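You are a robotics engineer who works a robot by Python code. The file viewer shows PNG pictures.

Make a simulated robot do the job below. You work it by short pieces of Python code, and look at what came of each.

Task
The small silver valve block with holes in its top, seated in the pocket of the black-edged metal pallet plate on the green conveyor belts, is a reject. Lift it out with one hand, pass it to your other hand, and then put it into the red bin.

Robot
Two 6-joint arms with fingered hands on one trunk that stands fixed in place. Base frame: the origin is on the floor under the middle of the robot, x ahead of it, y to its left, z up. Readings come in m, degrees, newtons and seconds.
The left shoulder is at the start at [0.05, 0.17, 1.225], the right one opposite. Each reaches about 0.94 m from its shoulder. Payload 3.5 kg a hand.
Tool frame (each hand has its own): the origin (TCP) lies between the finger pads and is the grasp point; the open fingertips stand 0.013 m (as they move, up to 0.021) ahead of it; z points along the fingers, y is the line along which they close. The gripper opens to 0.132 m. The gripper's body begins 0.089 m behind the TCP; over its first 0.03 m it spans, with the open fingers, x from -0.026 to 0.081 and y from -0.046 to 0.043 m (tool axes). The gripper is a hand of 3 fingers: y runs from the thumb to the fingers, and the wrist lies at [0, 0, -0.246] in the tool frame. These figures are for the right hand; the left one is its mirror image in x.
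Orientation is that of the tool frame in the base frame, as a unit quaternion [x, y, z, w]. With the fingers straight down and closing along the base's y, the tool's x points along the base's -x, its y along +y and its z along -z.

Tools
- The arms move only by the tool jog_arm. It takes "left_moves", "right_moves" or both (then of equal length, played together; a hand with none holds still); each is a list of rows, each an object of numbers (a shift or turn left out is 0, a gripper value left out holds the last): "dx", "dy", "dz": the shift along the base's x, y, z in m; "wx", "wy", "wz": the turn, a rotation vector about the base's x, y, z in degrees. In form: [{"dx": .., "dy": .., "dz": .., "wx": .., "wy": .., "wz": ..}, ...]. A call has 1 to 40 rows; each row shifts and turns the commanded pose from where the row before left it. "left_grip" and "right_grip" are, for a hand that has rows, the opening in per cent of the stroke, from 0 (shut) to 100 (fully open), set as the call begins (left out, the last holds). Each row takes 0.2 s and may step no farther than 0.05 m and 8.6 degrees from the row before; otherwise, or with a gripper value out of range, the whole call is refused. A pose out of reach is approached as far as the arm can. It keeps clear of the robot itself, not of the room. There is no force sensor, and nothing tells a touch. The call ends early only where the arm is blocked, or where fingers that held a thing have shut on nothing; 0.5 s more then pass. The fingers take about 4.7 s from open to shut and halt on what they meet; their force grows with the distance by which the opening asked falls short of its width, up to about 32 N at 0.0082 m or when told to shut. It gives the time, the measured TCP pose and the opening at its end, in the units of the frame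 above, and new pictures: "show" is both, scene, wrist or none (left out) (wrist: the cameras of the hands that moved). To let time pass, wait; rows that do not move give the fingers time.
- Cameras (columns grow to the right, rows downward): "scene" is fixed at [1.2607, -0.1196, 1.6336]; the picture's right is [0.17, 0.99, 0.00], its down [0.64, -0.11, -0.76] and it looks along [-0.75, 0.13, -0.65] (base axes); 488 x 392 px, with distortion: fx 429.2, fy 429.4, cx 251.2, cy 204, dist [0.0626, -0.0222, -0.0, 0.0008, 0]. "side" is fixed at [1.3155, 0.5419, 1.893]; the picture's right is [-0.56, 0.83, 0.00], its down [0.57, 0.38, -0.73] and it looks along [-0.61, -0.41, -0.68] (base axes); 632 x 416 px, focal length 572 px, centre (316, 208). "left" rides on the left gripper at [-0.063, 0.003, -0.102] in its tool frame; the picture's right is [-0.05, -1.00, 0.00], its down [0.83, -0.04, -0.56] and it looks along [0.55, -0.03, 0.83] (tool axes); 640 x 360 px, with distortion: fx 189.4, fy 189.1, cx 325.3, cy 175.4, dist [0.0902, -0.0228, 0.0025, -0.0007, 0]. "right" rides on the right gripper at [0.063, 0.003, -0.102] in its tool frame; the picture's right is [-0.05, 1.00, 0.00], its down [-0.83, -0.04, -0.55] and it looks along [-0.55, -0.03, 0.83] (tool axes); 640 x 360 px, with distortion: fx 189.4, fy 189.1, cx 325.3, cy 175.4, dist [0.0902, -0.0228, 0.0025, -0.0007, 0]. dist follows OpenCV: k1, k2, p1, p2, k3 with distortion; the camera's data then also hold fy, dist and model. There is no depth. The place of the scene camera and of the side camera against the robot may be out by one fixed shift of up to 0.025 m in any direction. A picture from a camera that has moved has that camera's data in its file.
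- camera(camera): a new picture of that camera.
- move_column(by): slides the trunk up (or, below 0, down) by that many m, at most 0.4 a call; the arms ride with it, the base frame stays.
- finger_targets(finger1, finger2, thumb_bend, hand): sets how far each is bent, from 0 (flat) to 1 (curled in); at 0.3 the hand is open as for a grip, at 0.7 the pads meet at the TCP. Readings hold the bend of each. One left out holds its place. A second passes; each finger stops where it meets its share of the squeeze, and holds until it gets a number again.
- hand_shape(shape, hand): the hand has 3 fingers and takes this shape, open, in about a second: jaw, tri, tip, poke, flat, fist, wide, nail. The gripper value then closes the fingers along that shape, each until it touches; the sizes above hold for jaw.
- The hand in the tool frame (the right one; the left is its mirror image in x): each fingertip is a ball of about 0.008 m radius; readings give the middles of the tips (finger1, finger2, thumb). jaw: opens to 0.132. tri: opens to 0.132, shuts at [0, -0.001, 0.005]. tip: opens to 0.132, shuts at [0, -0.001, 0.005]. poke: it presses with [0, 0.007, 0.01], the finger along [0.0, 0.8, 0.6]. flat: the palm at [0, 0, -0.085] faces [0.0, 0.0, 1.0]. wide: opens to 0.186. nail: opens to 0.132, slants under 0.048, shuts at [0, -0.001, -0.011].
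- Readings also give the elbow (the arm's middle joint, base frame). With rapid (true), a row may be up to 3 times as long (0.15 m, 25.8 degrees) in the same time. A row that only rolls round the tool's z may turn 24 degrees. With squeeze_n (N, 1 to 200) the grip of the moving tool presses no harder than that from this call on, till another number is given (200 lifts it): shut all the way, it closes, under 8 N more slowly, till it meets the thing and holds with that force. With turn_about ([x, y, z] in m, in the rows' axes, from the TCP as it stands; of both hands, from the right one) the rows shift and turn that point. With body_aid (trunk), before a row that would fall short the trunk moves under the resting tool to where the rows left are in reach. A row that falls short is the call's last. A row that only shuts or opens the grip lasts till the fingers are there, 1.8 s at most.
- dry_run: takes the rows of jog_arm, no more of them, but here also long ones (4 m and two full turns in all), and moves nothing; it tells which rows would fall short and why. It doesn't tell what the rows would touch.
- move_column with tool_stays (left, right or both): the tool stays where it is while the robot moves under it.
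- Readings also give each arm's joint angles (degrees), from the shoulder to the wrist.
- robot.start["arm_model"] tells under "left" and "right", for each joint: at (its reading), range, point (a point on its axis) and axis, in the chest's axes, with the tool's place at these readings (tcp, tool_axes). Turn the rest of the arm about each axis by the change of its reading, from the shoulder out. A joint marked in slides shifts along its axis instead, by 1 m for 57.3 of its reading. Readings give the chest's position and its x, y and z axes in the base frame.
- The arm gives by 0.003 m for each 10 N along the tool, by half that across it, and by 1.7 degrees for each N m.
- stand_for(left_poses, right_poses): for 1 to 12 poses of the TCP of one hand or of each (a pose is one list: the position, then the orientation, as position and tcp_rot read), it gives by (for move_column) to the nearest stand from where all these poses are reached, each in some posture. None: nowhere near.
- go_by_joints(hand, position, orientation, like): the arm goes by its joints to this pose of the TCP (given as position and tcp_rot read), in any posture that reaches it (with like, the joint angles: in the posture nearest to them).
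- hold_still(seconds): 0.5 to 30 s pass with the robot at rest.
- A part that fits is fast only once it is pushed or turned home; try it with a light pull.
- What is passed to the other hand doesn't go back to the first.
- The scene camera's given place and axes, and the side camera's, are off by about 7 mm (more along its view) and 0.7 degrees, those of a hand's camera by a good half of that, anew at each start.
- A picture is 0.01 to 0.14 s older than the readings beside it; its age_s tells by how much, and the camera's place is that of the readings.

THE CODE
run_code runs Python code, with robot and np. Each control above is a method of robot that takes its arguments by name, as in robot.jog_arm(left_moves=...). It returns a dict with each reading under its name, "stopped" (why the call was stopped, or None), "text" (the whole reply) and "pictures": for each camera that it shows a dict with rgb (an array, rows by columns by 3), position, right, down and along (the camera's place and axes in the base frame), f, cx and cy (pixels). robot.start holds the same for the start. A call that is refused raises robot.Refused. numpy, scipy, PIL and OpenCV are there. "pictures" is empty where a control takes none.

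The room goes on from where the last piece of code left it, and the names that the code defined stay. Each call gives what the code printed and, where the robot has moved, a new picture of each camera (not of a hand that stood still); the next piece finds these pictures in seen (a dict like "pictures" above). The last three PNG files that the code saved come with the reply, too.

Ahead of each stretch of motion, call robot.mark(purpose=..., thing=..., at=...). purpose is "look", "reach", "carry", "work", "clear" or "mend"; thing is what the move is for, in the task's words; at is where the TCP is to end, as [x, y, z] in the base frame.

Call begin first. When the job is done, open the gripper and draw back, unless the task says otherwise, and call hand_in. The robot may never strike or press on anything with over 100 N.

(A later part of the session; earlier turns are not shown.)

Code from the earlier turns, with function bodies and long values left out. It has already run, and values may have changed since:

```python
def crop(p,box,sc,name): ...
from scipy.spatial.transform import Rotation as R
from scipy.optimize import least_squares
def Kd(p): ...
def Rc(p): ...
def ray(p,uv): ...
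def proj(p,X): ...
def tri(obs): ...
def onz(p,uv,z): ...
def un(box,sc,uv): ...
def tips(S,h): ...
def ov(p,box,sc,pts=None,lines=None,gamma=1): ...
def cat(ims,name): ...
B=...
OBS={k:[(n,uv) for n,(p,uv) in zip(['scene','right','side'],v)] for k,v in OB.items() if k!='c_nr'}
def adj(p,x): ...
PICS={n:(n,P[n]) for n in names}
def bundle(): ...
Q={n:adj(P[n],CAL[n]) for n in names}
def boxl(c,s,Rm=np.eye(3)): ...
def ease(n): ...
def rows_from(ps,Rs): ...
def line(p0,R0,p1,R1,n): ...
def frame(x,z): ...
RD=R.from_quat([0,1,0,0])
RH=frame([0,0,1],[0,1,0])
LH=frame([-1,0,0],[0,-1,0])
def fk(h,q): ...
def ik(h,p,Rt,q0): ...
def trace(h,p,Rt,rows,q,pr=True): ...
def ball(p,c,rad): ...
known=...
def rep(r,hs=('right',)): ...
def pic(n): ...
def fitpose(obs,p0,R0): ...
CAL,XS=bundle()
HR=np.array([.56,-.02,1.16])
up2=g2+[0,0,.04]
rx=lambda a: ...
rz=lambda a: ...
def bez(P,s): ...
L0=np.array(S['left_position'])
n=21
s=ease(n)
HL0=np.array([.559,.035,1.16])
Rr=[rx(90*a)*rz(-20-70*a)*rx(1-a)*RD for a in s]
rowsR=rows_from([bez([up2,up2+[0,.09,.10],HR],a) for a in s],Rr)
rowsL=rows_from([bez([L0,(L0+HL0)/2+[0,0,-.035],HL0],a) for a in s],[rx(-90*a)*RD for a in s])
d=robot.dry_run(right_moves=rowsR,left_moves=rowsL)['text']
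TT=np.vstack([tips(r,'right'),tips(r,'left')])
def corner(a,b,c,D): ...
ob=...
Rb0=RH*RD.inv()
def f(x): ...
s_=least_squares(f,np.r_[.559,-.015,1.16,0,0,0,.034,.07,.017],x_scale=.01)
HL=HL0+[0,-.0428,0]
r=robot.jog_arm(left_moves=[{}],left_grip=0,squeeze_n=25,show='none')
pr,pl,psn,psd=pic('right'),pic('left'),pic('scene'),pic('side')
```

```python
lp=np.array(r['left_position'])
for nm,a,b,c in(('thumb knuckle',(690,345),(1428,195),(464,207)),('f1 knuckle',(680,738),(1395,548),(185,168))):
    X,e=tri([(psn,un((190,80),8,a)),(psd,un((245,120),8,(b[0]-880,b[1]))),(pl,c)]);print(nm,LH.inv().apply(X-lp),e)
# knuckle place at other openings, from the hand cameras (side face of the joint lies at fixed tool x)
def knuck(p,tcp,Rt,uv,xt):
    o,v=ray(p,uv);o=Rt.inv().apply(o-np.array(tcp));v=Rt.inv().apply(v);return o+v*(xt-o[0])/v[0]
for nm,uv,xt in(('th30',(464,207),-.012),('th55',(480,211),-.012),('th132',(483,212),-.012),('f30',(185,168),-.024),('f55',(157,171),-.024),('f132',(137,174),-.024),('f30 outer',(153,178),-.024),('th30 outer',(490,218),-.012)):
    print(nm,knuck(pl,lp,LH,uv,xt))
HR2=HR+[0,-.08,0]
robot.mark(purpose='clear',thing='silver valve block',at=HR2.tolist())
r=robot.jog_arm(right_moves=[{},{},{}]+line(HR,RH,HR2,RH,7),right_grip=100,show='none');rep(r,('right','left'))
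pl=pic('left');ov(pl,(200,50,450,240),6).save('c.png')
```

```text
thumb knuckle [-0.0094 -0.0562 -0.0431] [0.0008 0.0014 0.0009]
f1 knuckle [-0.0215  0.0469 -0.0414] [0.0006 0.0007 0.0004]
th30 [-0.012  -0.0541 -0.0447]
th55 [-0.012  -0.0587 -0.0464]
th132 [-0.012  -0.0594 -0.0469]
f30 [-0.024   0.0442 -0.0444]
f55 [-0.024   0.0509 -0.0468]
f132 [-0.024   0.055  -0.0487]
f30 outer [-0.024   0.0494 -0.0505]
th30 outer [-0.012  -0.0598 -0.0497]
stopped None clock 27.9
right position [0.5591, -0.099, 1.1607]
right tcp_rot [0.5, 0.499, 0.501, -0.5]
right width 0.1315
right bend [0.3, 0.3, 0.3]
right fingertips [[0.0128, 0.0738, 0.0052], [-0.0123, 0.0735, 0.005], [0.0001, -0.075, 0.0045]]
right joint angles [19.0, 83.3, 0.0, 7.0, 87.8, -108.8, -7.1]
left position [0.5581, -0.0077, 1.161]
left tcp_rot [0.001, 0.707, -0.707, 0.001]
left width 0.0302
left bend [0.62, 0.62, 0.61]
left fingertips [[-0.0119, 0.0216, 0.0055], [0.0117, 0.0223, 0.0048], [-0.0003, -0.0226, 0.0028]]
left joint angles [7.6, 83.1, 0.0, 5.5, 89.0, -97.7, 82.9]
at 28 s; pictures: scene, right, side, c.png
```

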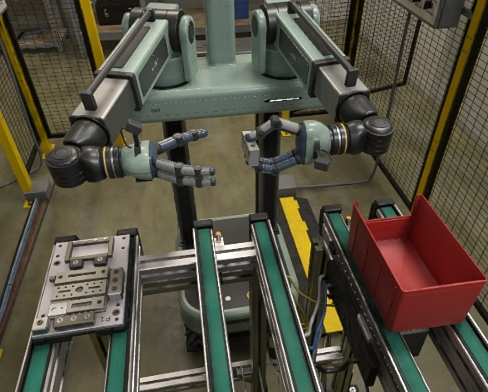

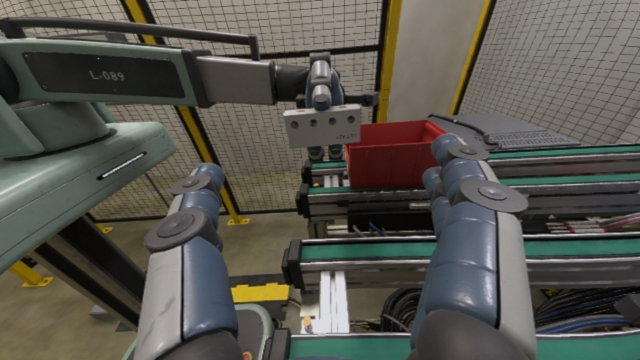

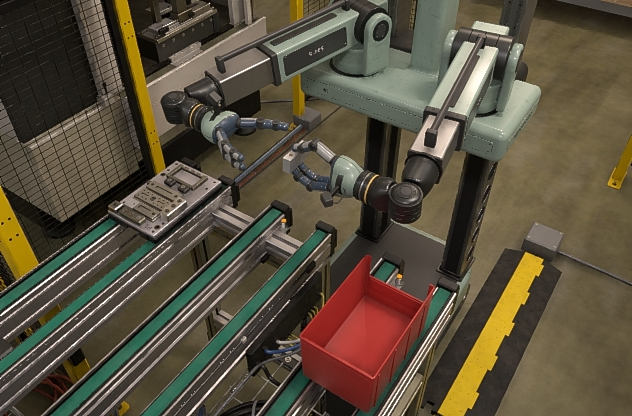

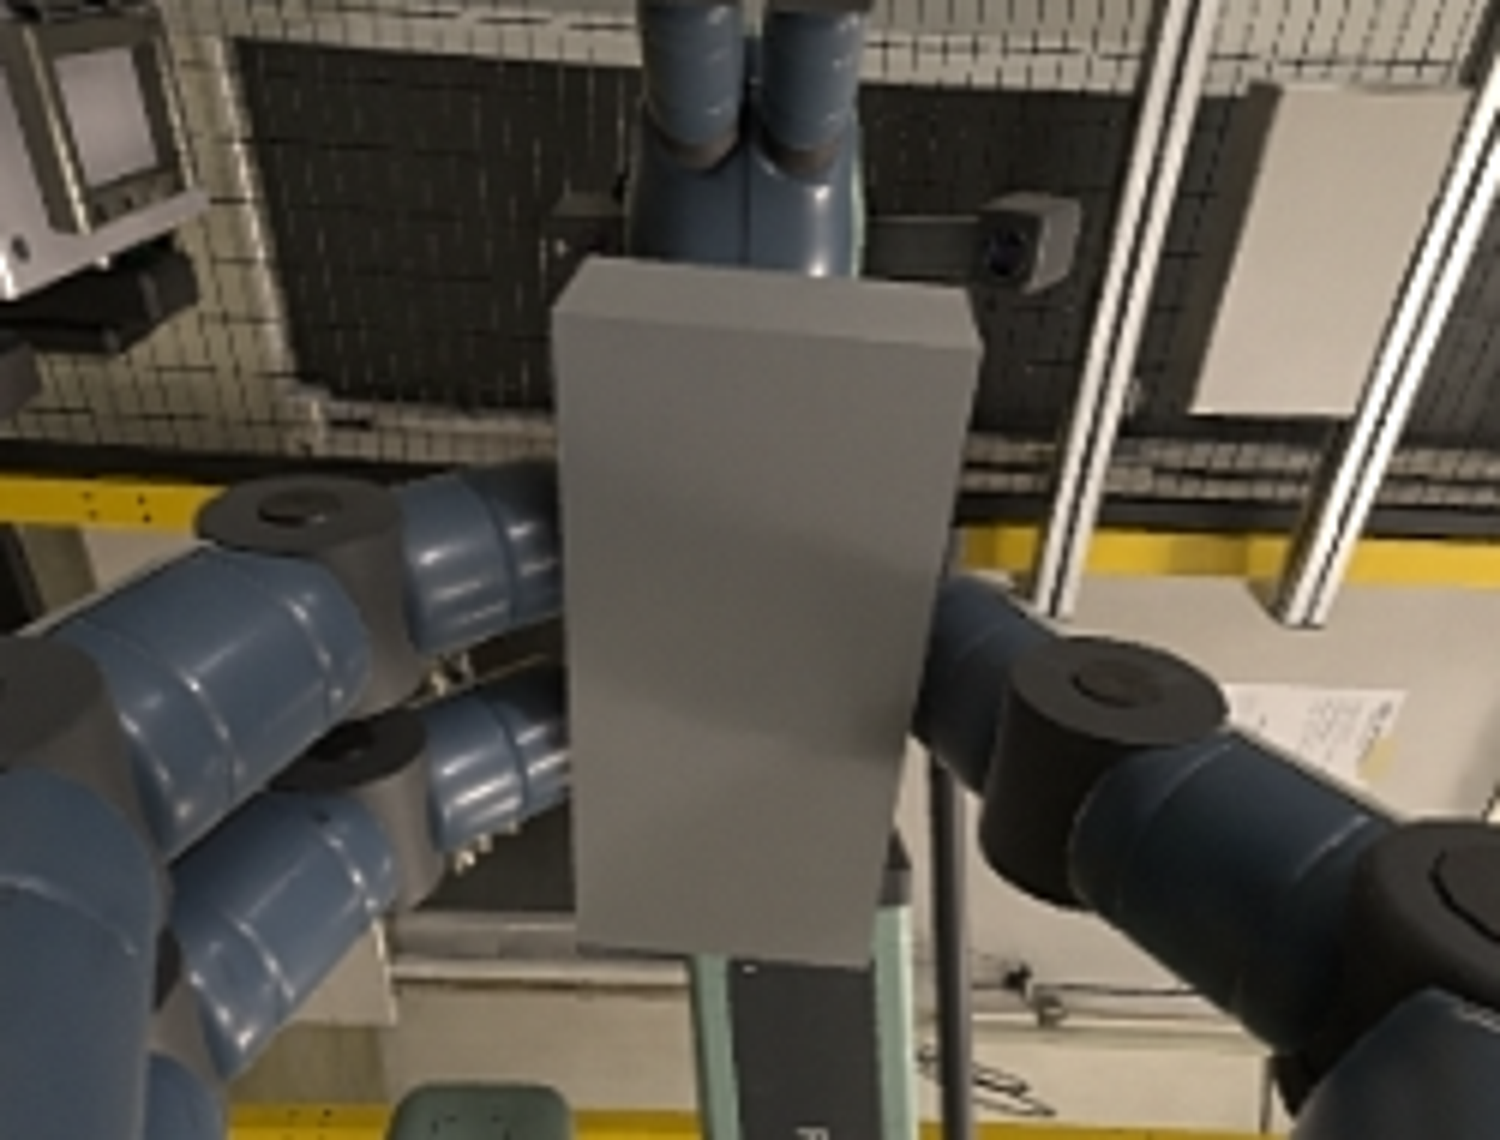

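```python
LB=rz(-90)*RD
AB=np.array([.715,.286,1.06])
n=22;s=ease(n);sr=np.r_[ease(20),1,1]
rowsL=rows_from([bez([HL,HL+[.04,.09,0],AB+[0,0,.11],AB],a) for a in s],[rx(-90*(1-a))*rz(-90*a)*RD for a in sr])
print(max(np.linalg.norm([x['wx'],x['wy'],x['wz']]) for x in rowsL),max(np.linalg.norm([x['dx'],x['dy'],x['dz']]) for x in rowsL))
trace('left',HL,LH,rowsL,r['left_joint angles'])
d=robot.dry_run(left_moves=rowsL+[{'dz':-.125}])['text'];print(d)
if 'every row is in reach' in d:
    robot.mark(purpose='carry',thing='silver valve block',at=[.715,.286,.937])
    r=robot.jog_arm(left_moves=rowsL,show='none');rep(r,('left',))
    rawl=robot.camera(camera='left')['pictures']['left'];pl=adj(rawl,CAL['left'])
    BIN=[np.linspace(XS[a],XS[b],20) for a,b in(('b_nl','b_fl'),('fl_nr','fl_nl'))]
    ov(pl,(0,0,640,360),2.5,tips(r,'left'),BIN).save('a.png')
```

```text
9.511387406851874 0.02975436640213638
[ 0.56  -0.006  1.16 ] [0.56  0.24  1.163] [  7.9  83.2   0.    5.6  88.4 -97.8  82.4]
[ 0.562 -0.001  1.16 ] [0.562 0.244 1.171] [  8.4  84.1   0.    5.7  86.6 -98.1  81.2]
[0.566 0.007 1.16 ] [0.566 0.252 1.183] [  9.1  85.6   0.    5.9  83.8 -98.6  79.2]
[0.571 0.018 1.16 ] [0.571 0.261 1.2  ] [ 10.   87.4   0.    6.3  80.1 -99.4  76.4]
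[0.578 0.033 1.16 ] [0.578 0.272 1.22 ] [  11.    89.6    0.     6.8   75.6 -100.6   72.8]
[0.587 0.051 1.16 ] [0.587 0.283 1.242] [  12.    91.9    0.     7.4   70.5 -101.9   68.4]
[0.598 0.072 1.16 ] [0.598 0.294 1.265] [  12.9   94.2    0.     8.2   64.9 -103.4   63. ]
[0.61  0.096 1.159] [0.61  0.305 1.288] [  13.6   96.4    0.     9.2   58.9 -104.9   56.6]
[0.624 0.121 1.158] [0.624 0.314 1.31 ] [  14.2   98.3    0.    10.2   52.4 -106.2   49.5]
[0.638 0.147 1.155] [0.638 0.321 1.329] [  14.5   99.8    0.    11.2   45.8 -107.2   41.8]
[0.652 0.173 1.151] [0.652 0.325 1.344] [  14.5  101.     0.    12.2   39.  -107.6   33.7]
[0.666 0.198 1.146] [0.666 0.327 1.355] [  14.4  101.7    0.    13.1   32.2 -107.5   25.6]
[0.678 0.22  1.139] [0.678 0.325 1.361] [  14.   102.     0.    13.8   25.7 -106.8   17.9]
[0.689 0.239 1.13 ] [0.689 0.321 1.362] [  13.4  101.9    0.    14.4   19.6 -105.7   10.8]
[0.698 0.255 1.12 ] [0.698 0.315 1.359] [  12.7  101.5    0.    14.8   14.1 -104.2    4.5]
[0.705 0.268 1.109] [0.705 0.308 1.352] [  11.9  100.8    0.    15.     9.4 -102.6   -0.7]
[0.709 0.276 1.097] [0.709 0.3   1.342] [  11.2  100.     0.    15.     5.5 -101.    -4.7]
[0.712 0.282 1.086] [0.712 0.292 1.332] [ 10.5  99.1   0.   15.    2.5 -99.6  -7.6]
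[0.714 0.284 1.076] [0.714 0.287 1.322] [ 10.1  98.3   0.   15.    0.6 -98.4  -9.3]
[0.715 0.286 1.067] [0.715 0.286 1.313] [  9.9  97.6   0.   14.9  -0.  -97.6  -9.9]
[0.715 0.286 1.062] [0.715 0.286 1.308] [ 10.   97.1   0.   14.9  -0.  -97.1 -10. ]
[0.715 0.286 1.06 ] [0.715 0.286 1.306] [ 10.   96.9   0.   14.9  -0.  -97.  -10. ]
every row is in reach
left fingertips at the last pose, as now bent (base frame): [[0.736, 0.274, 0.931], [0.736, 0.298, 0.931], [0.691, 0.286, 0.933]]
Traceback (most recent call last):
  File "code22", line 11, in <module>
    r=robot.jog_arm(left_moves=rowsL,show='none');rep(r,('left',))
Refused: row 8 steps farther than a row can; nothing moved
at 28 s; pictures: scene, side
```

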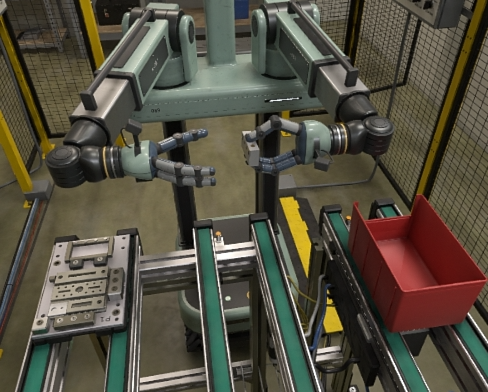

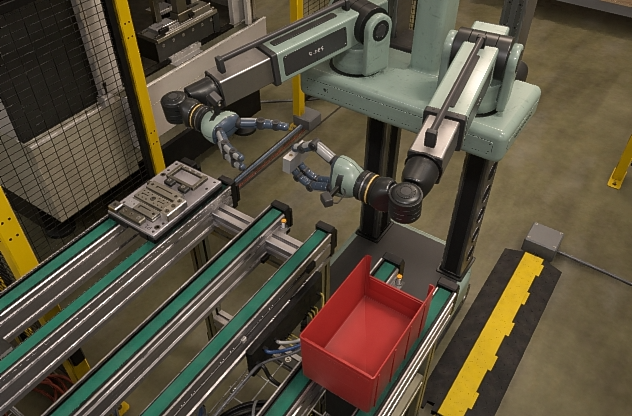

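```python
n=24;s=ease(n);sr=np.r_[ease(23),1]
rowsL=rows_from([bez([HL,HL+[.04,.09,0],AB+[0,0,.10],AB],a) for a in s],[rx(-90*(1-a))*rz(-90*a)*RD for a in sr])
print(max(np.linalg.norm([x['wx'],x['wy'],x['wz']]) for x in rowsL))
d=robot.dry_run(left_moves=rowsL+[{'dz':-.125}])['text'];print(d)
assert 'every row is in reach' in d
robot.mark(purpose='carry',thing='silver valve block',at=[.715,.286,.937])
r=robot.jog_arm(left_moves=rowsL,show='none');rep(r,('left',))
rawl=robot.camera(camera='left')['pictures']['left'];pl=adj(rawl,CAL['left']);print(rawl['position'])
BIN=[np.linspace(XS[a],XS[b],20) for a,b in(('b_nl','b_fl'),('fl_nr','fl_nl'))]
ov(pl,(0,0,640,360),2.5,tips(r,'left'),BIN,gamma=.7).save('a.png')
psn,psd=pic('scene'),pic('side')
cat([ov(psn,(338,140,488,340),5,tips(r,'left'),gamma=.7),ov(psd,(290,200,450,400),5,tips(r,'left'),gamma=.7)],'b.png')
```

```text
8.293775950606316
every row is in reach
left fingertips at the last pose, as now bent (base frame): [[0.736, 0.274, 0.931], [0.736, 0.298, 0.931], [0.691, 0.286, 0.933]]
stopped None clock 33.2
left position [0.7148, 0.2857, 1.0611]
left tcp_rot [0.707, 0.707, -0.002, 0.002]
left width 0.0302
left bend [0.62, 0.62, 0.61]
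left fingertips [[-0.0126, 0.0204, 0.0044], [0.0117, 0.0223, 0.0048], [-0.0003, -0.0226, 0.0028]]
left joint angles [10.0, 97.0, 0.0, 14.8, 0.2, -97.0, -10.0]
[0.7172 0.2236 1.1628]
at 33 s; pictures: scene, right, left, side, a.png, b.png
```

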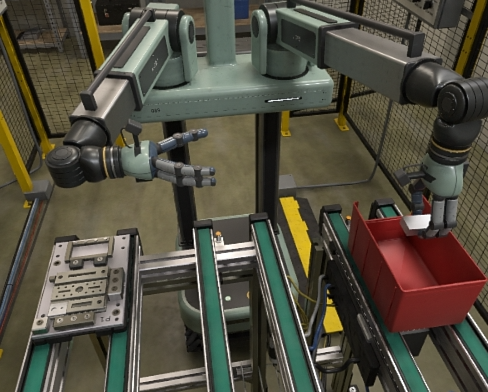

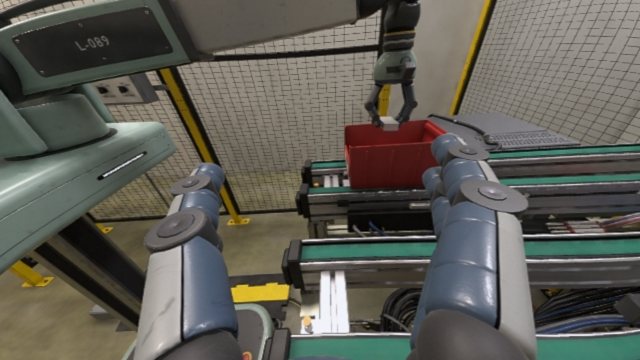

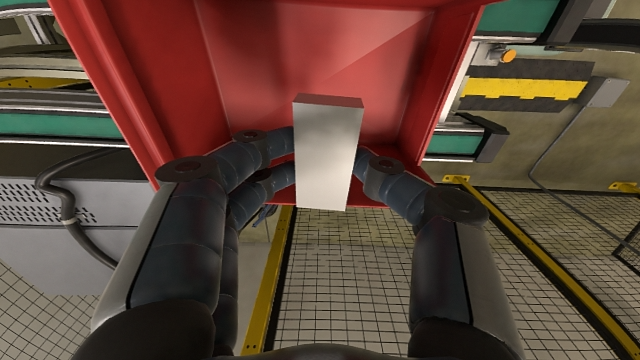

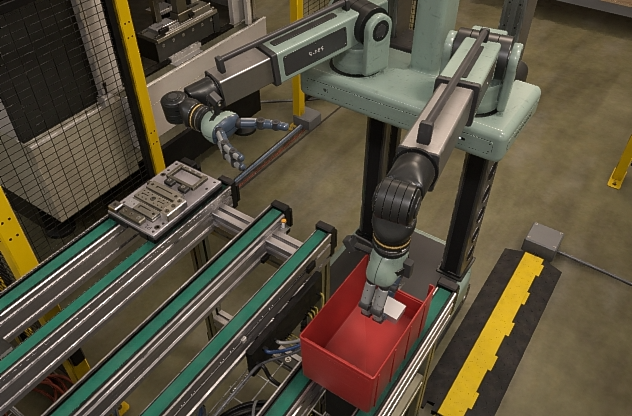

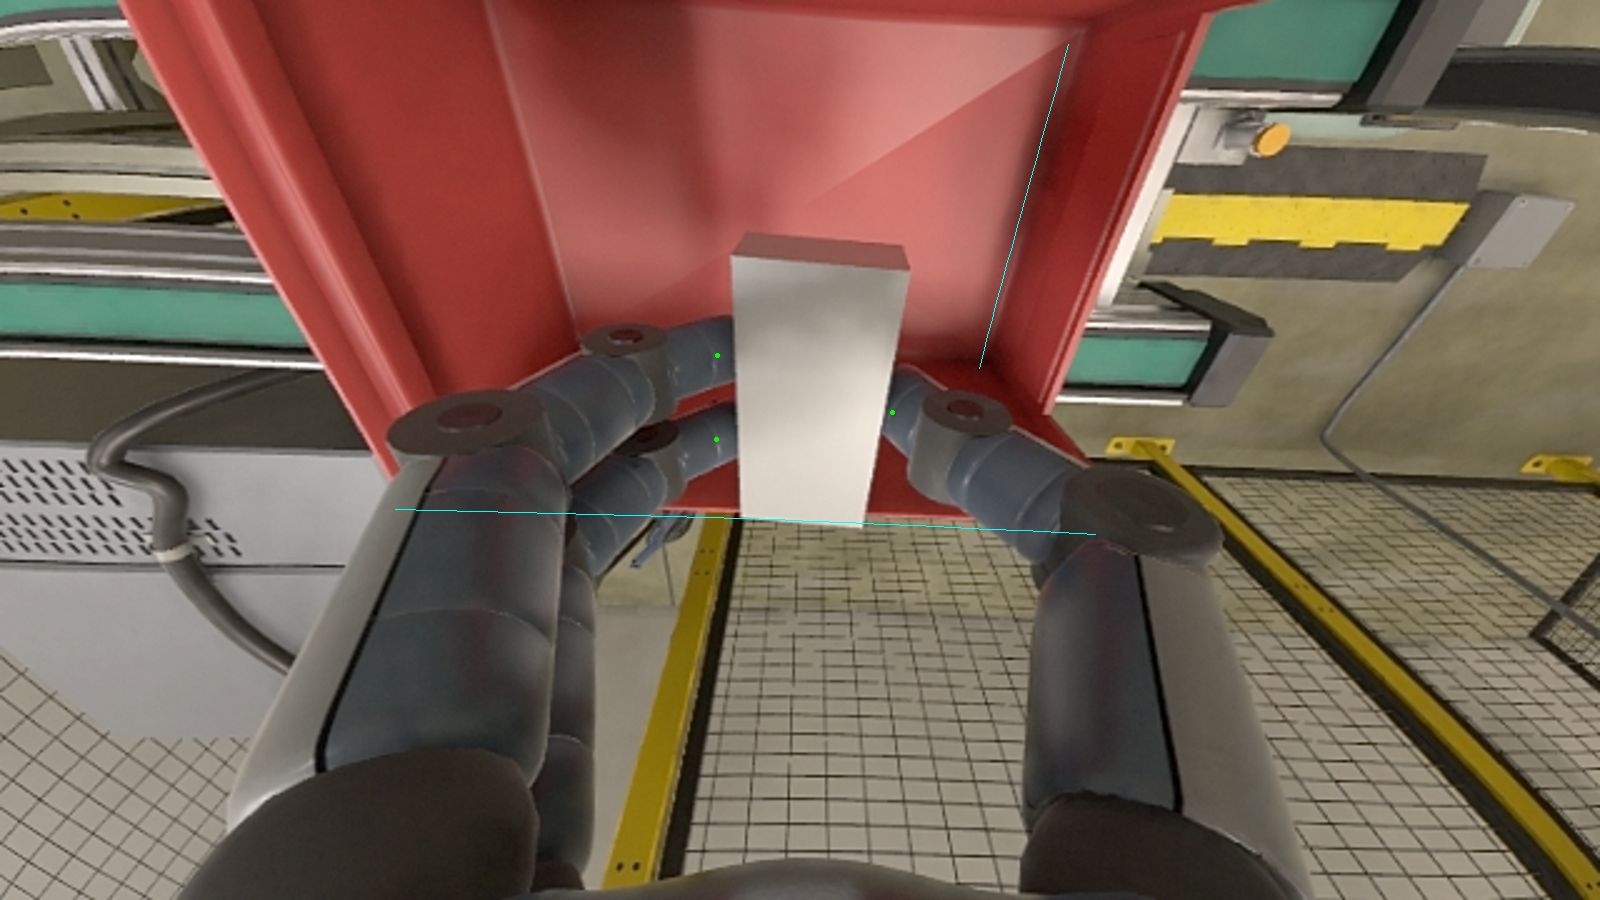

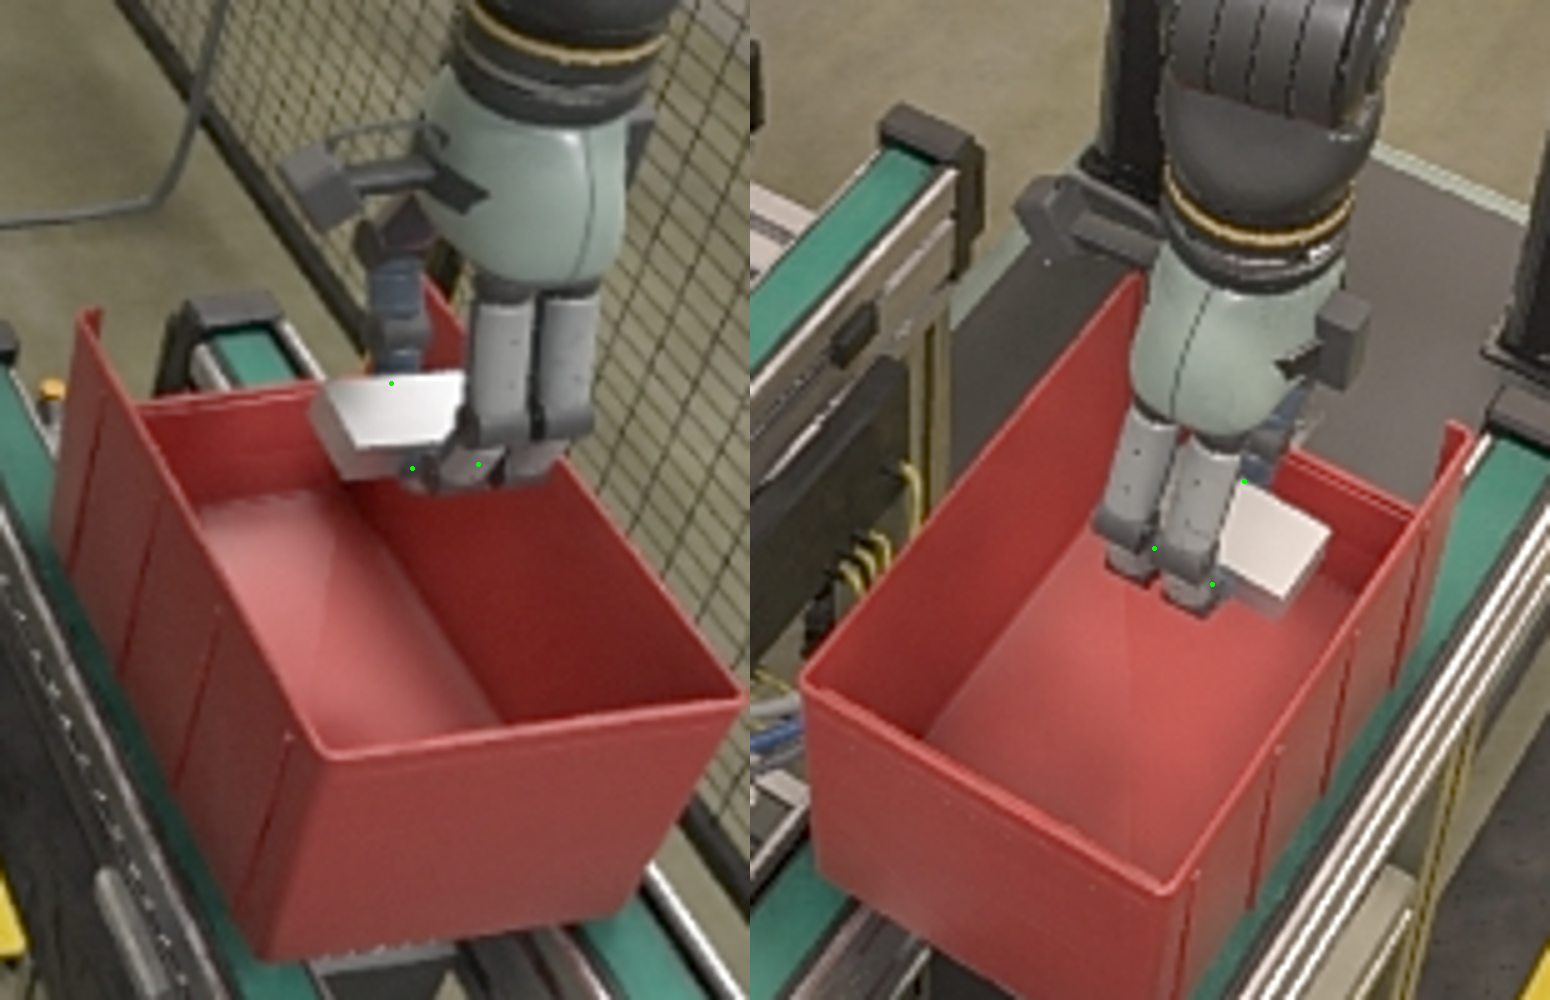

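```python
TL=tips(r,'left')
PICS['left3']=('left',rawl);PICS['scene3']=('scene',seen['scene']);PICS['side3']=('side',seen['side'])
# left tips as seen at 55 mm opening (tool frame), expressed for the present camera pose
Rl=R.from_quat(r['left_tcp_rot']);tcp_c=rawl['position']-Rl.apply([-.063,.003,-.102])
for tp,uv in(([-0.0119,0.0356,0.0048],(388,526)),([0.0124,0.0359,0.0051],(418,726)),([0.0003,-0.0371,0.0038],(1085,660))):
    known.append(('left3',tcp_c+Rl.apply(tp),un((200,50),6,uv)))
OBS['sensor'].append(('left3',un((0,0),2.5,(1272,139))))
OBS['fl_nr'].append(('left3',un((0,0),2.5,(1085,24))))
OBS['fl_nl'].append(('left3',un((0,0),2.5,(988,362))))
OBS['blk1']=[('left3',un((0,0),2.5,(732,255))),('scene3',un((338,140),5,(355,446)))]
OBS['blk2']=[('left3',un((0,0),2.5,(910,269))),('scene3',un((338,140),5,(322,379)))]
OBS['blk3']=[('left3',un((0,0),2.5,(740,517))),('side3',un((290,200),5,(1282-750,597)))]
OBS['blk4']=[('left3',un((0,0),2.5,(861,527))),('side3',un((290,200),5,(1331-750,531)))]
for k in('blk1','blk2','blk3','blk4'):B[k]=None
CAL,XS=bundle()
for k in B:print(k,XS[k])
pl=adj(rawl,CAL['left'])
print('rim left',onz(pl,un((0,0),2.5,(700,511)),1.041),onz(pl,un((0,0),2.5,(920,515)),1.041))
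print('floor right',onz(pl,un((0,0),2.5,(850,8)),.923),'floor left',onz(pl,un((0,0),2.5,(930,359)),.923),'floor far',onz(pl,un((0,0),2.5,(535,180)),.923))
```

```text
cost 39.122379551894625 337
scene [-0.0026  0.0079  0.026 ] [-0.033   0.3679 -0.3394]
side [0.0058 0.0064 0.0187] [-0.3297  0.0105  0.0812]
right [ 0.0016 -0.0021 -0.0019] [ 0.1639  0.3604 -0.1838]
left [0.0006 0.0037 0.0045] [ 0.3968 -0.2256 -0.2054]
[-0.0097 -0.0004 -0.017 ]
b_nr [0.6096 0.1941 1.0389]
b_nl [0.6102 0.3398 1.0405]
b_fr [0.8399 0.1954 1.0393]
b_fl [0.8404 0.3401 1.0399]
sensor [0.5198 0.2325 0.9119]
fl_nr [0.6155 0.1995 0.9197]
fl_nl [0.6147 0.3347 0.9207]
bot_fr [0.839  0.1993 0.9187]
bot_fl [0.8385 0.3368 0.9173]
blk1 [0.73   0.251  1.0675]
blk2 [0.6972 0.251  1.0712]
blk3 [0.7317 0.3222 1.0627]
blk4 [0.6977 0.3234 1.0638]
rim left [0.7484 0.3404 1.041 ] [0.674  0.3388 1.041 ]
floor right [0.7034 0.1985 0.923 ] floor left [0.6469 0.3332 0.923 ] floor far [0.8328 0.2603 0.923 ]
at 33 s; pictures: none, as the robot has not moved
```

```python
PB=np.array([.716,.2868,.9355])
r=robot.jog_arm(left_moves=line(AB,LB,PB,LB,11),show='none');rep(r,('left',))
pl,psn,psd=pic('left'),pic('scene'),pic('side')
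ov(pl,(0,0,640,360),2.5,gamma=.7).save('a.png')
cat([ov(psn,(338,140,488,340),5,gamma=.7),ov(psd,(290,200,450,400),5,gamma=.7)],'b.png')
```

```text
stopped None clock 35.7
left position [0.7158, 0.2866, 0.9366]
left tcp_rot [0.707, 0.707, -0.002, 0.002]
left width 0.0302
left bend [0.62, 0.62, 0.61]
left fingertips [[-0.0126, 0.0204, 0.0044], [0.0117, 0.0223, 0.0048], [-0.0003, -0.0226, 0.0028]]
left joint angles [10.0, 86.6, 0.0, 14.7, 0.2, -86.6, -10.0]
at 36 s; pictures: scene, left, side, a.png, b.png
```

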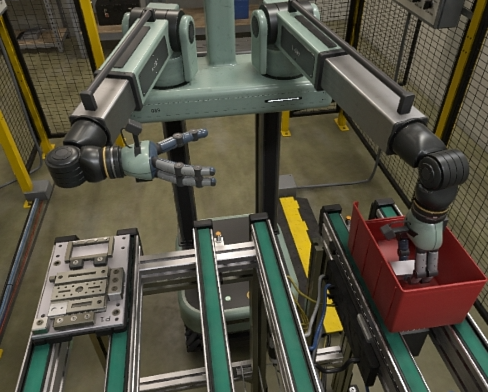

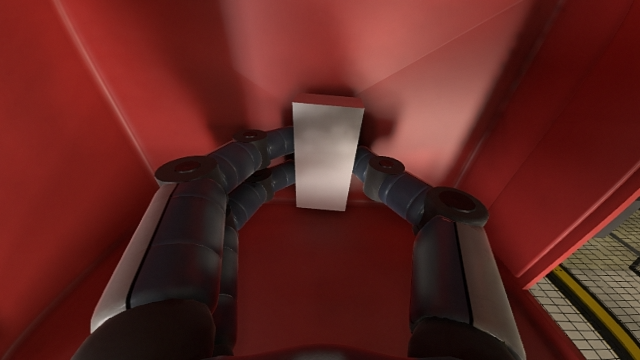

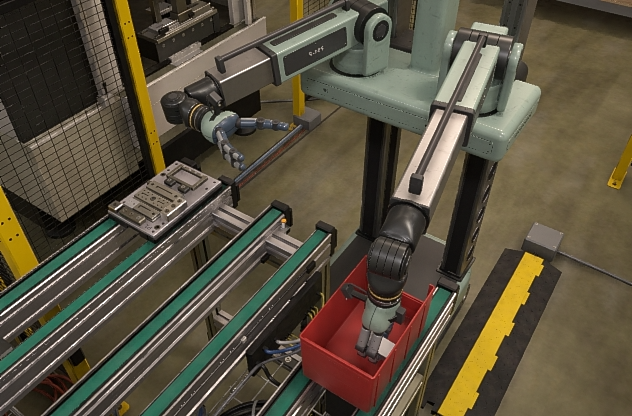

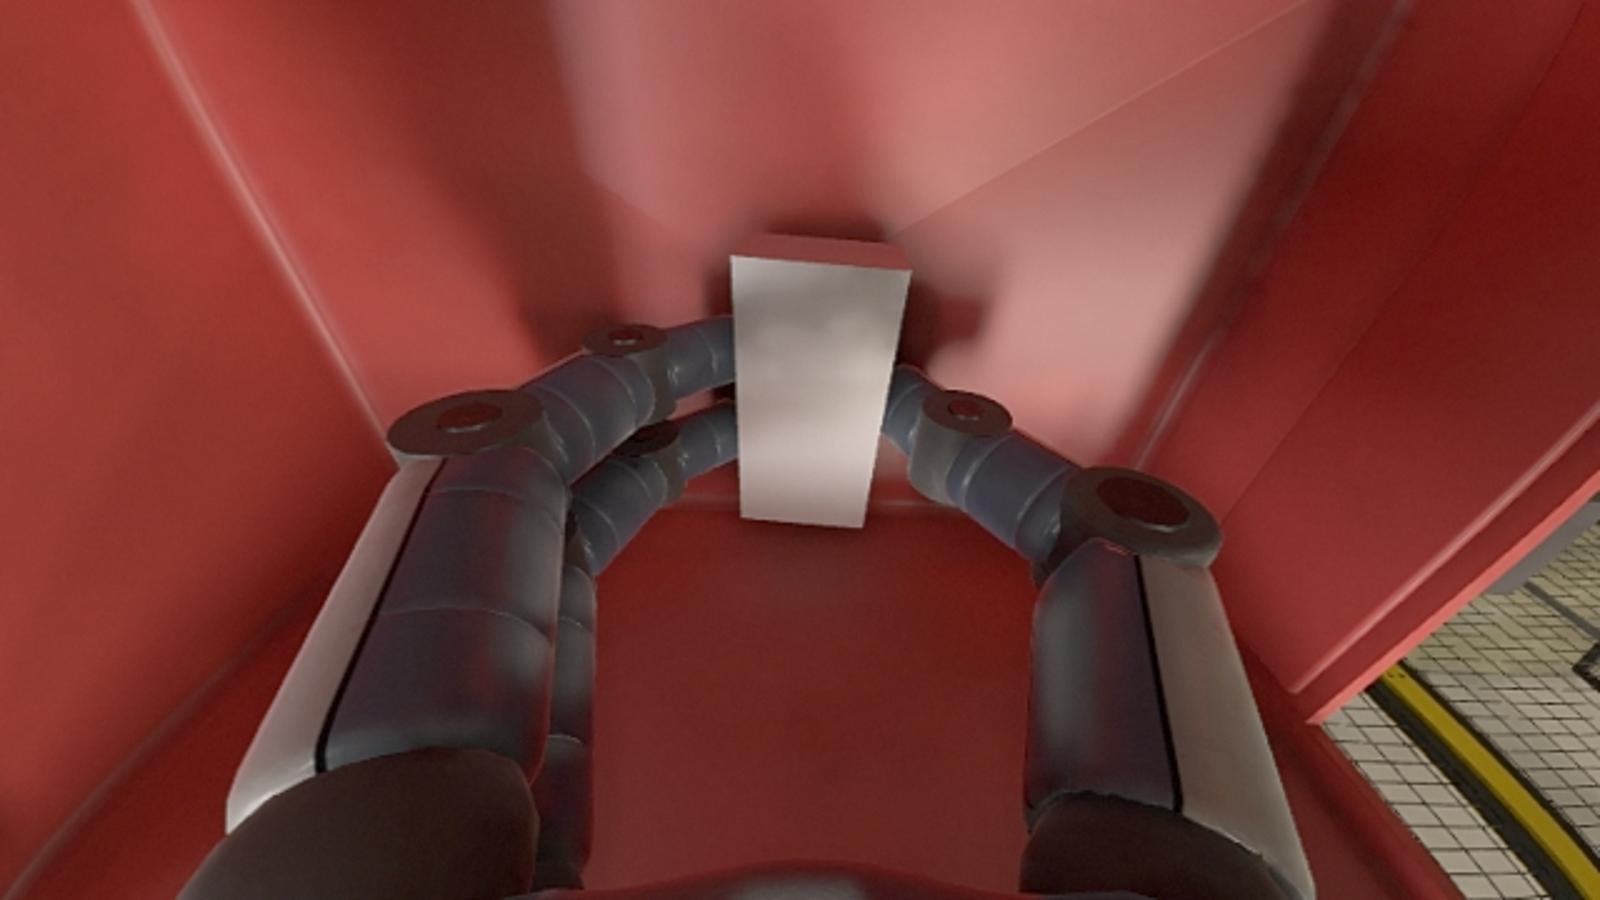

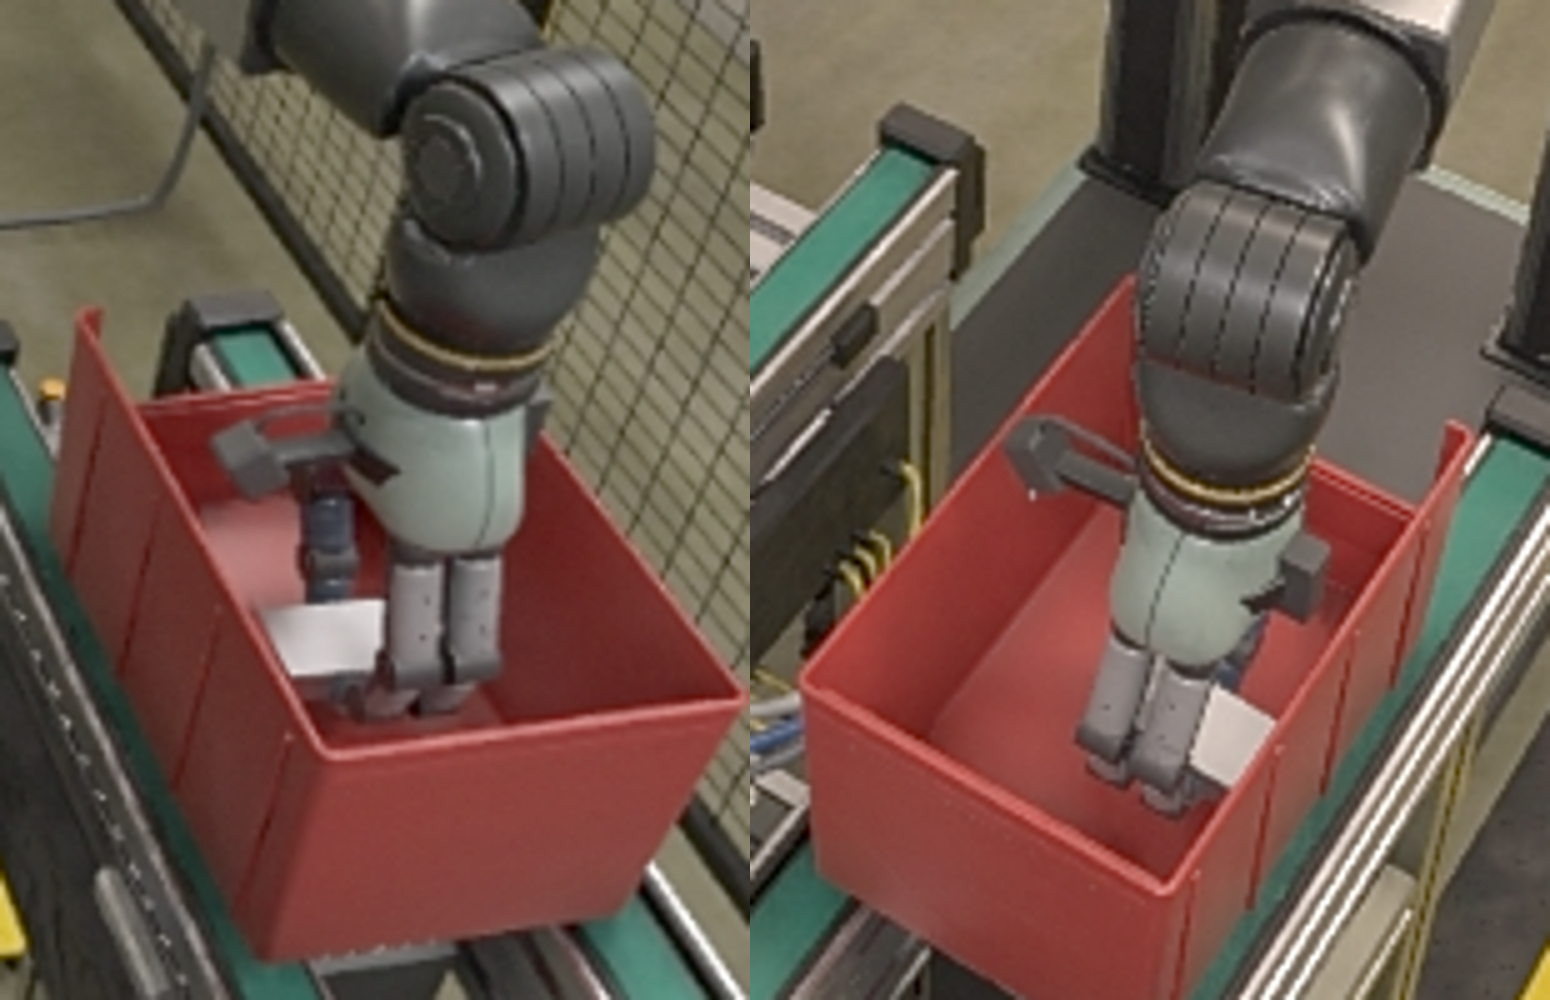

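```python
pa=adj(rawl,CAL['left']);print(pa['position'],pl['position'])
U=lambda uv:un((0,0),2.5,uv)
for z in(.912,.916,.918,.92,.924):
    a1,a2=onz(pa,U((820,197)),z),onz(pa,U((1050,46)),z);b1,b2=onz(pl,U((920,222)),z),onz(pl,U((1300,3)),z)
    d=(a2-a1)/np.linalg.norm(a2-a1)
    print(z,'far',onz(pa,U((535,180)),z)[0].round(4),onz(pl,U((265,225)),z)[0].round(4),'near',onz(pa,U((1040,170)),z)[0].round(4),onz(pl,U((1300,190)),z)[0].round(4),'left',onz(pa,U((930,359)),z)[1].round(4),onz(pl,U((900,510)),z)[1].round(4),'diag',np.cross(d,b1-a1)[2].round(4),np.cross(d,b2-a1)[2].round(4))
```

```text
[0.7163 0.2291 1.1611] [0.7178 0.2287 1.0372]
0.912 far 0.8382 0.8411 near 0.6129 0.6072 left 0.3381 0.3415 diag -0.001 -0.0019
0.916 far 0.8362 0.8371 near 0.6145 0.6107 left 0.3363 0.3379 diag -0.0005 -0.0013
0.918 far 0.8352 0.8352 near 0.6154 0.6125 left 0.3354 0.3361 diag -0.0002 -0.001
0.92 far 0.8343 0.8332 near 0.6162 0.6142 left 0.3346 0.3343 diag 0.0 -0.0008
0.924 far 0.8323 0.8292 near 0.6178 0.6178 left 0.3328 0.3307 diag 0.0006 -0.0002
at 36 s; pictures: none, as the robot has not moved
```

```python
r=robot.jog_arm(left_moves=[{'dz':-.002}],show='none');rep(r,('left',))
PB2=PB+[0,0,-.002];OUT=np.array([.705,.2868,1.13])
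s=ease(12)
rows=[{},{},{}]+rows_from([bez([PB2,PB2+[0,0,.11],OUT],a) for a in s],[LB]*13)
d=robot.dry_run(left_moves=rows)['text'];print(d);assert 'every row is in reach' in d
robot.mark(purpose='clear',thing='silver valve block',at=OUT.tolist())
r=robot.jog_arm(left_moves=rows,left_grip=80,show='none');rep(r,('left','right'))
pl,psn,psd=pic('left'),pic('scene'),pic('side')
cat([ov(psn,(338,140,488,340),5,gamma=.7),ov(psd,(290,200,450,416),5,gamma=.7)],'b.png')
cat([ov(Q['scene'],(0,180,488,392),2),ov(psn,(0,180,488,392),2)],'a.png')
```

```text
stopped None clock 36.4
left position [0.7144, 0.287, 0.9338]
left tcp_rot [0.707, 0.707, -0.002, 0.002]
left width 0.0297
left bend [0.63, 0.62, 0.61]
left fingertips [[-0.0121, 0.0199, 0.0037], [0.0113, 0.0206, 0.004], [0.0001, -0.0236, 0.0036]]
left joint angles [10.0, 86.4, 0.0, 14.7, 0.2, -86.3, -10.1]
every row is in reach
left fingertips at the last pose, as now bent (base frame): [[0.725, 0.275, 1.127], [0.725, 0.299, 1.127], [0.68, 0.287, 1.127]]
stopped None clock 41.1
left position [0.7032, 0.2869, 1.1312]
left tcp_rot [0.707, 0.707, -0.001, 0.002]
left width 0.1031
left bend [0.38, 0.38, 0.39]
left fingertips [[-0.0122, 0.0599, 0.0051], [0.0114, 0.0608, 0.0049], [0.0002, -0.0627, 0.0036]]
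left joint angles [10.2, 103.0, 0.0, 15.0, 0.2, -103.0, -10.2]
right position [0.5591, -0.099, 1.1607]
right tcp_rot [-0.499, -0.499, -0.501, 0.501]
right width 0.1315
right bend [0.3, 0.3, 0.3]
right fingertips [[0.0128, 0.0738, 0.0052], [-0.0123, 0.0735, 0.005], [0.0001, -0.075, 0.0045]]
right joint angles [19.0, 83.3, 0.0, 7.0, 87.8, -108.9, -7.1]
at 41 s; pictures: scene, left, side, b.png, a.png
```

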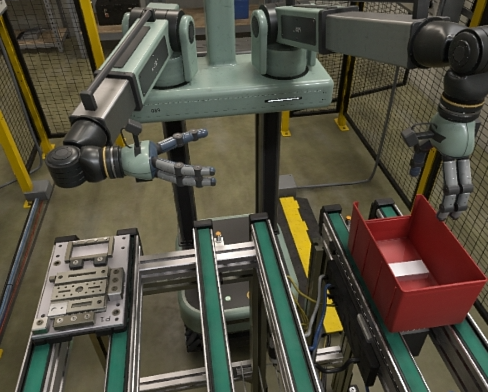

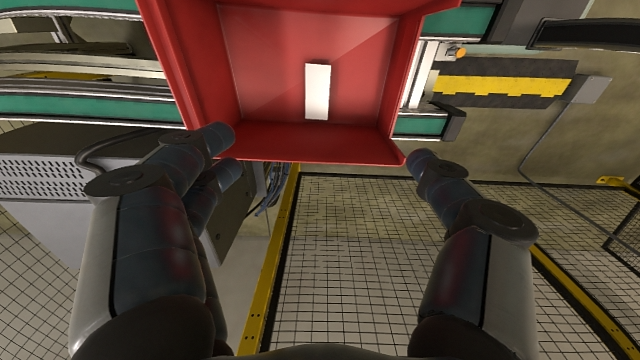

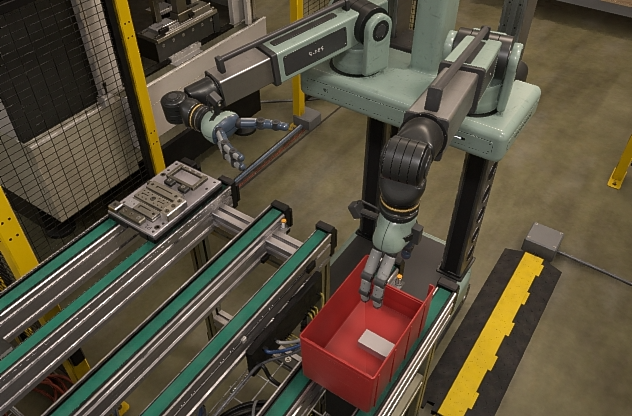

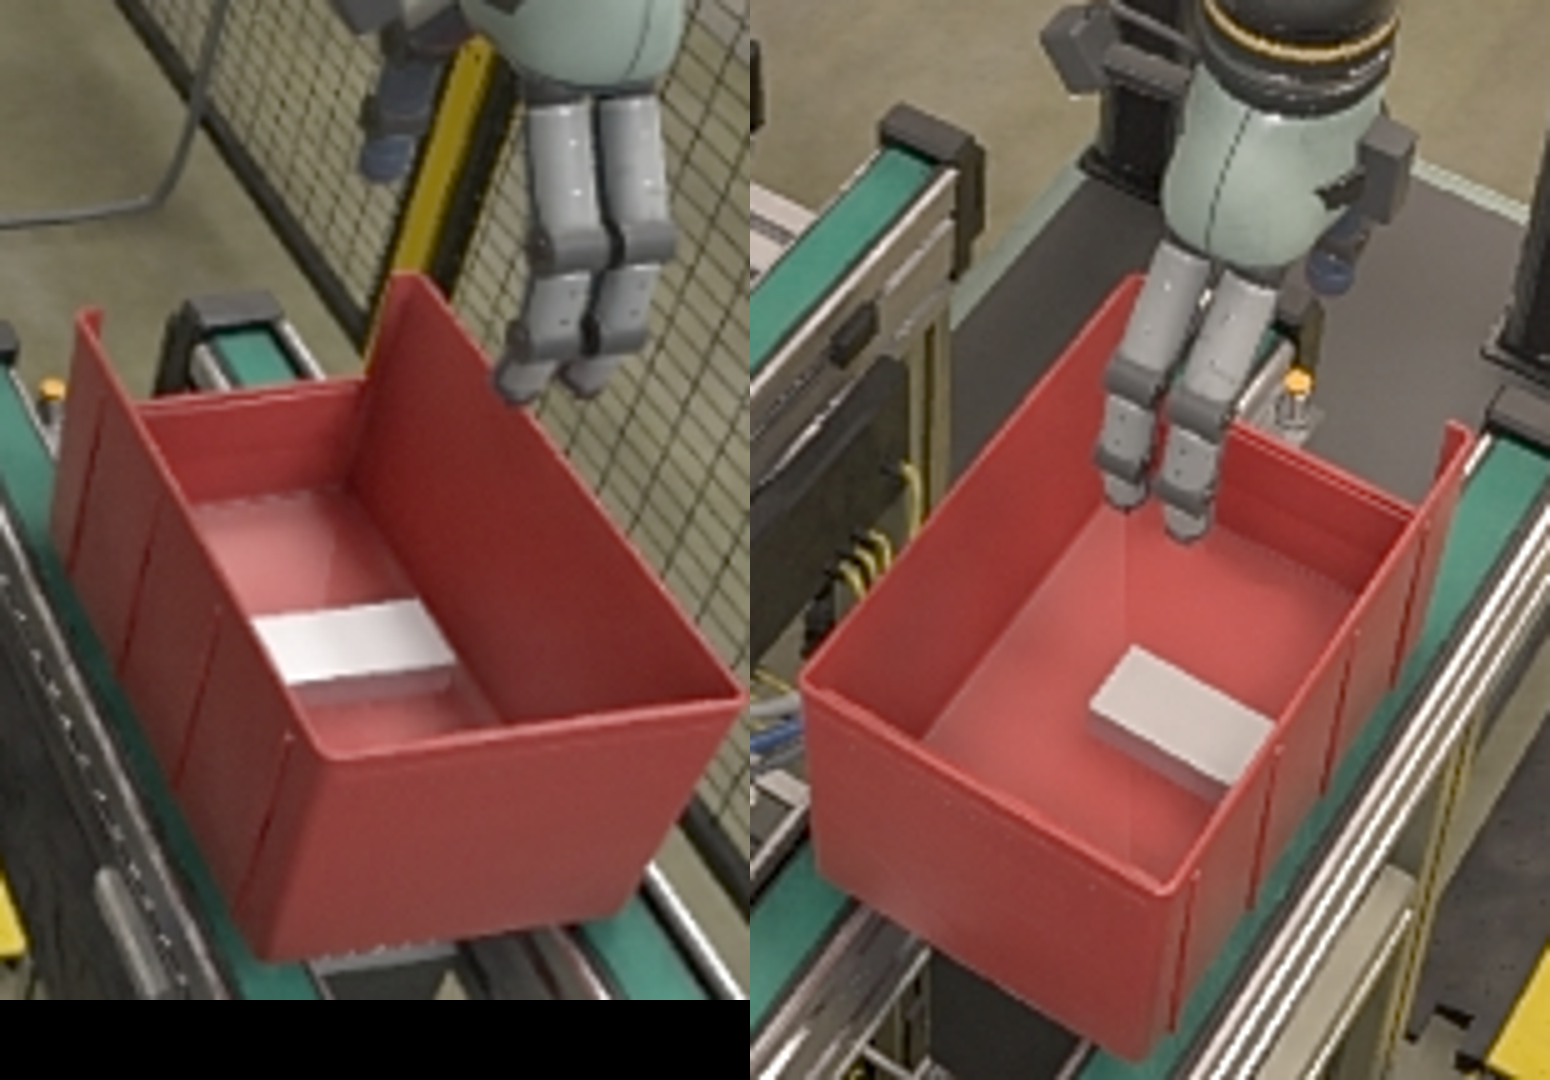

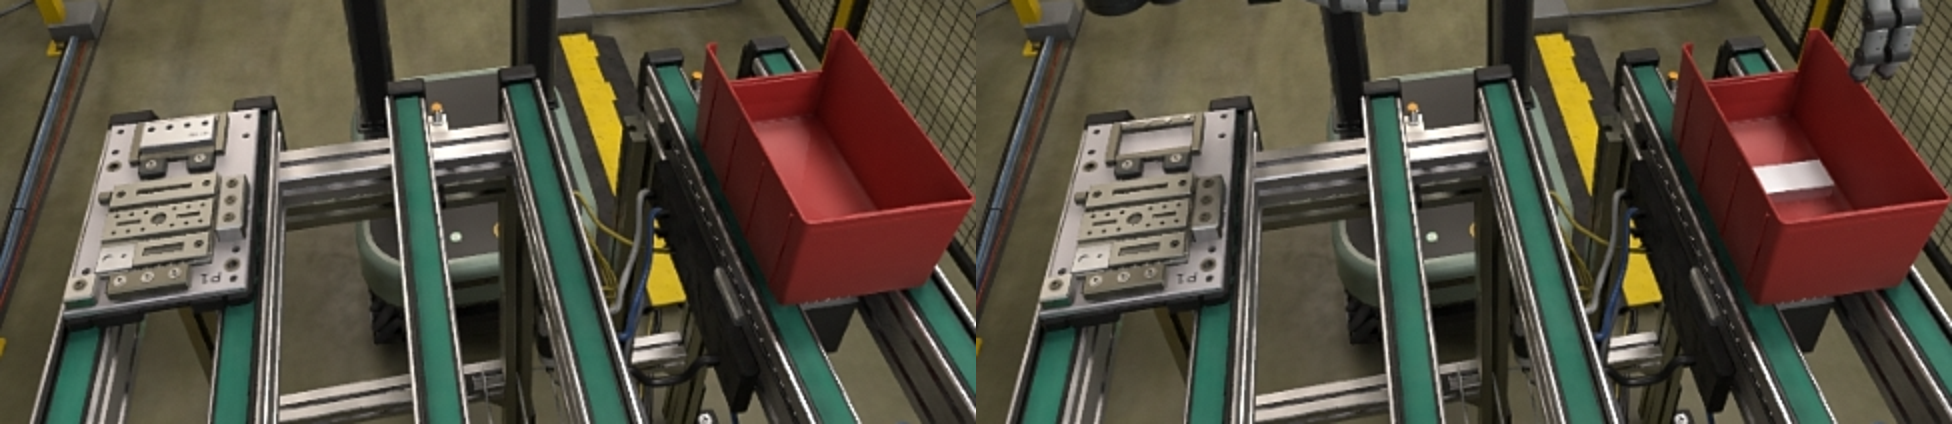

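Request:
hand_in()

```text
Handed in.
```

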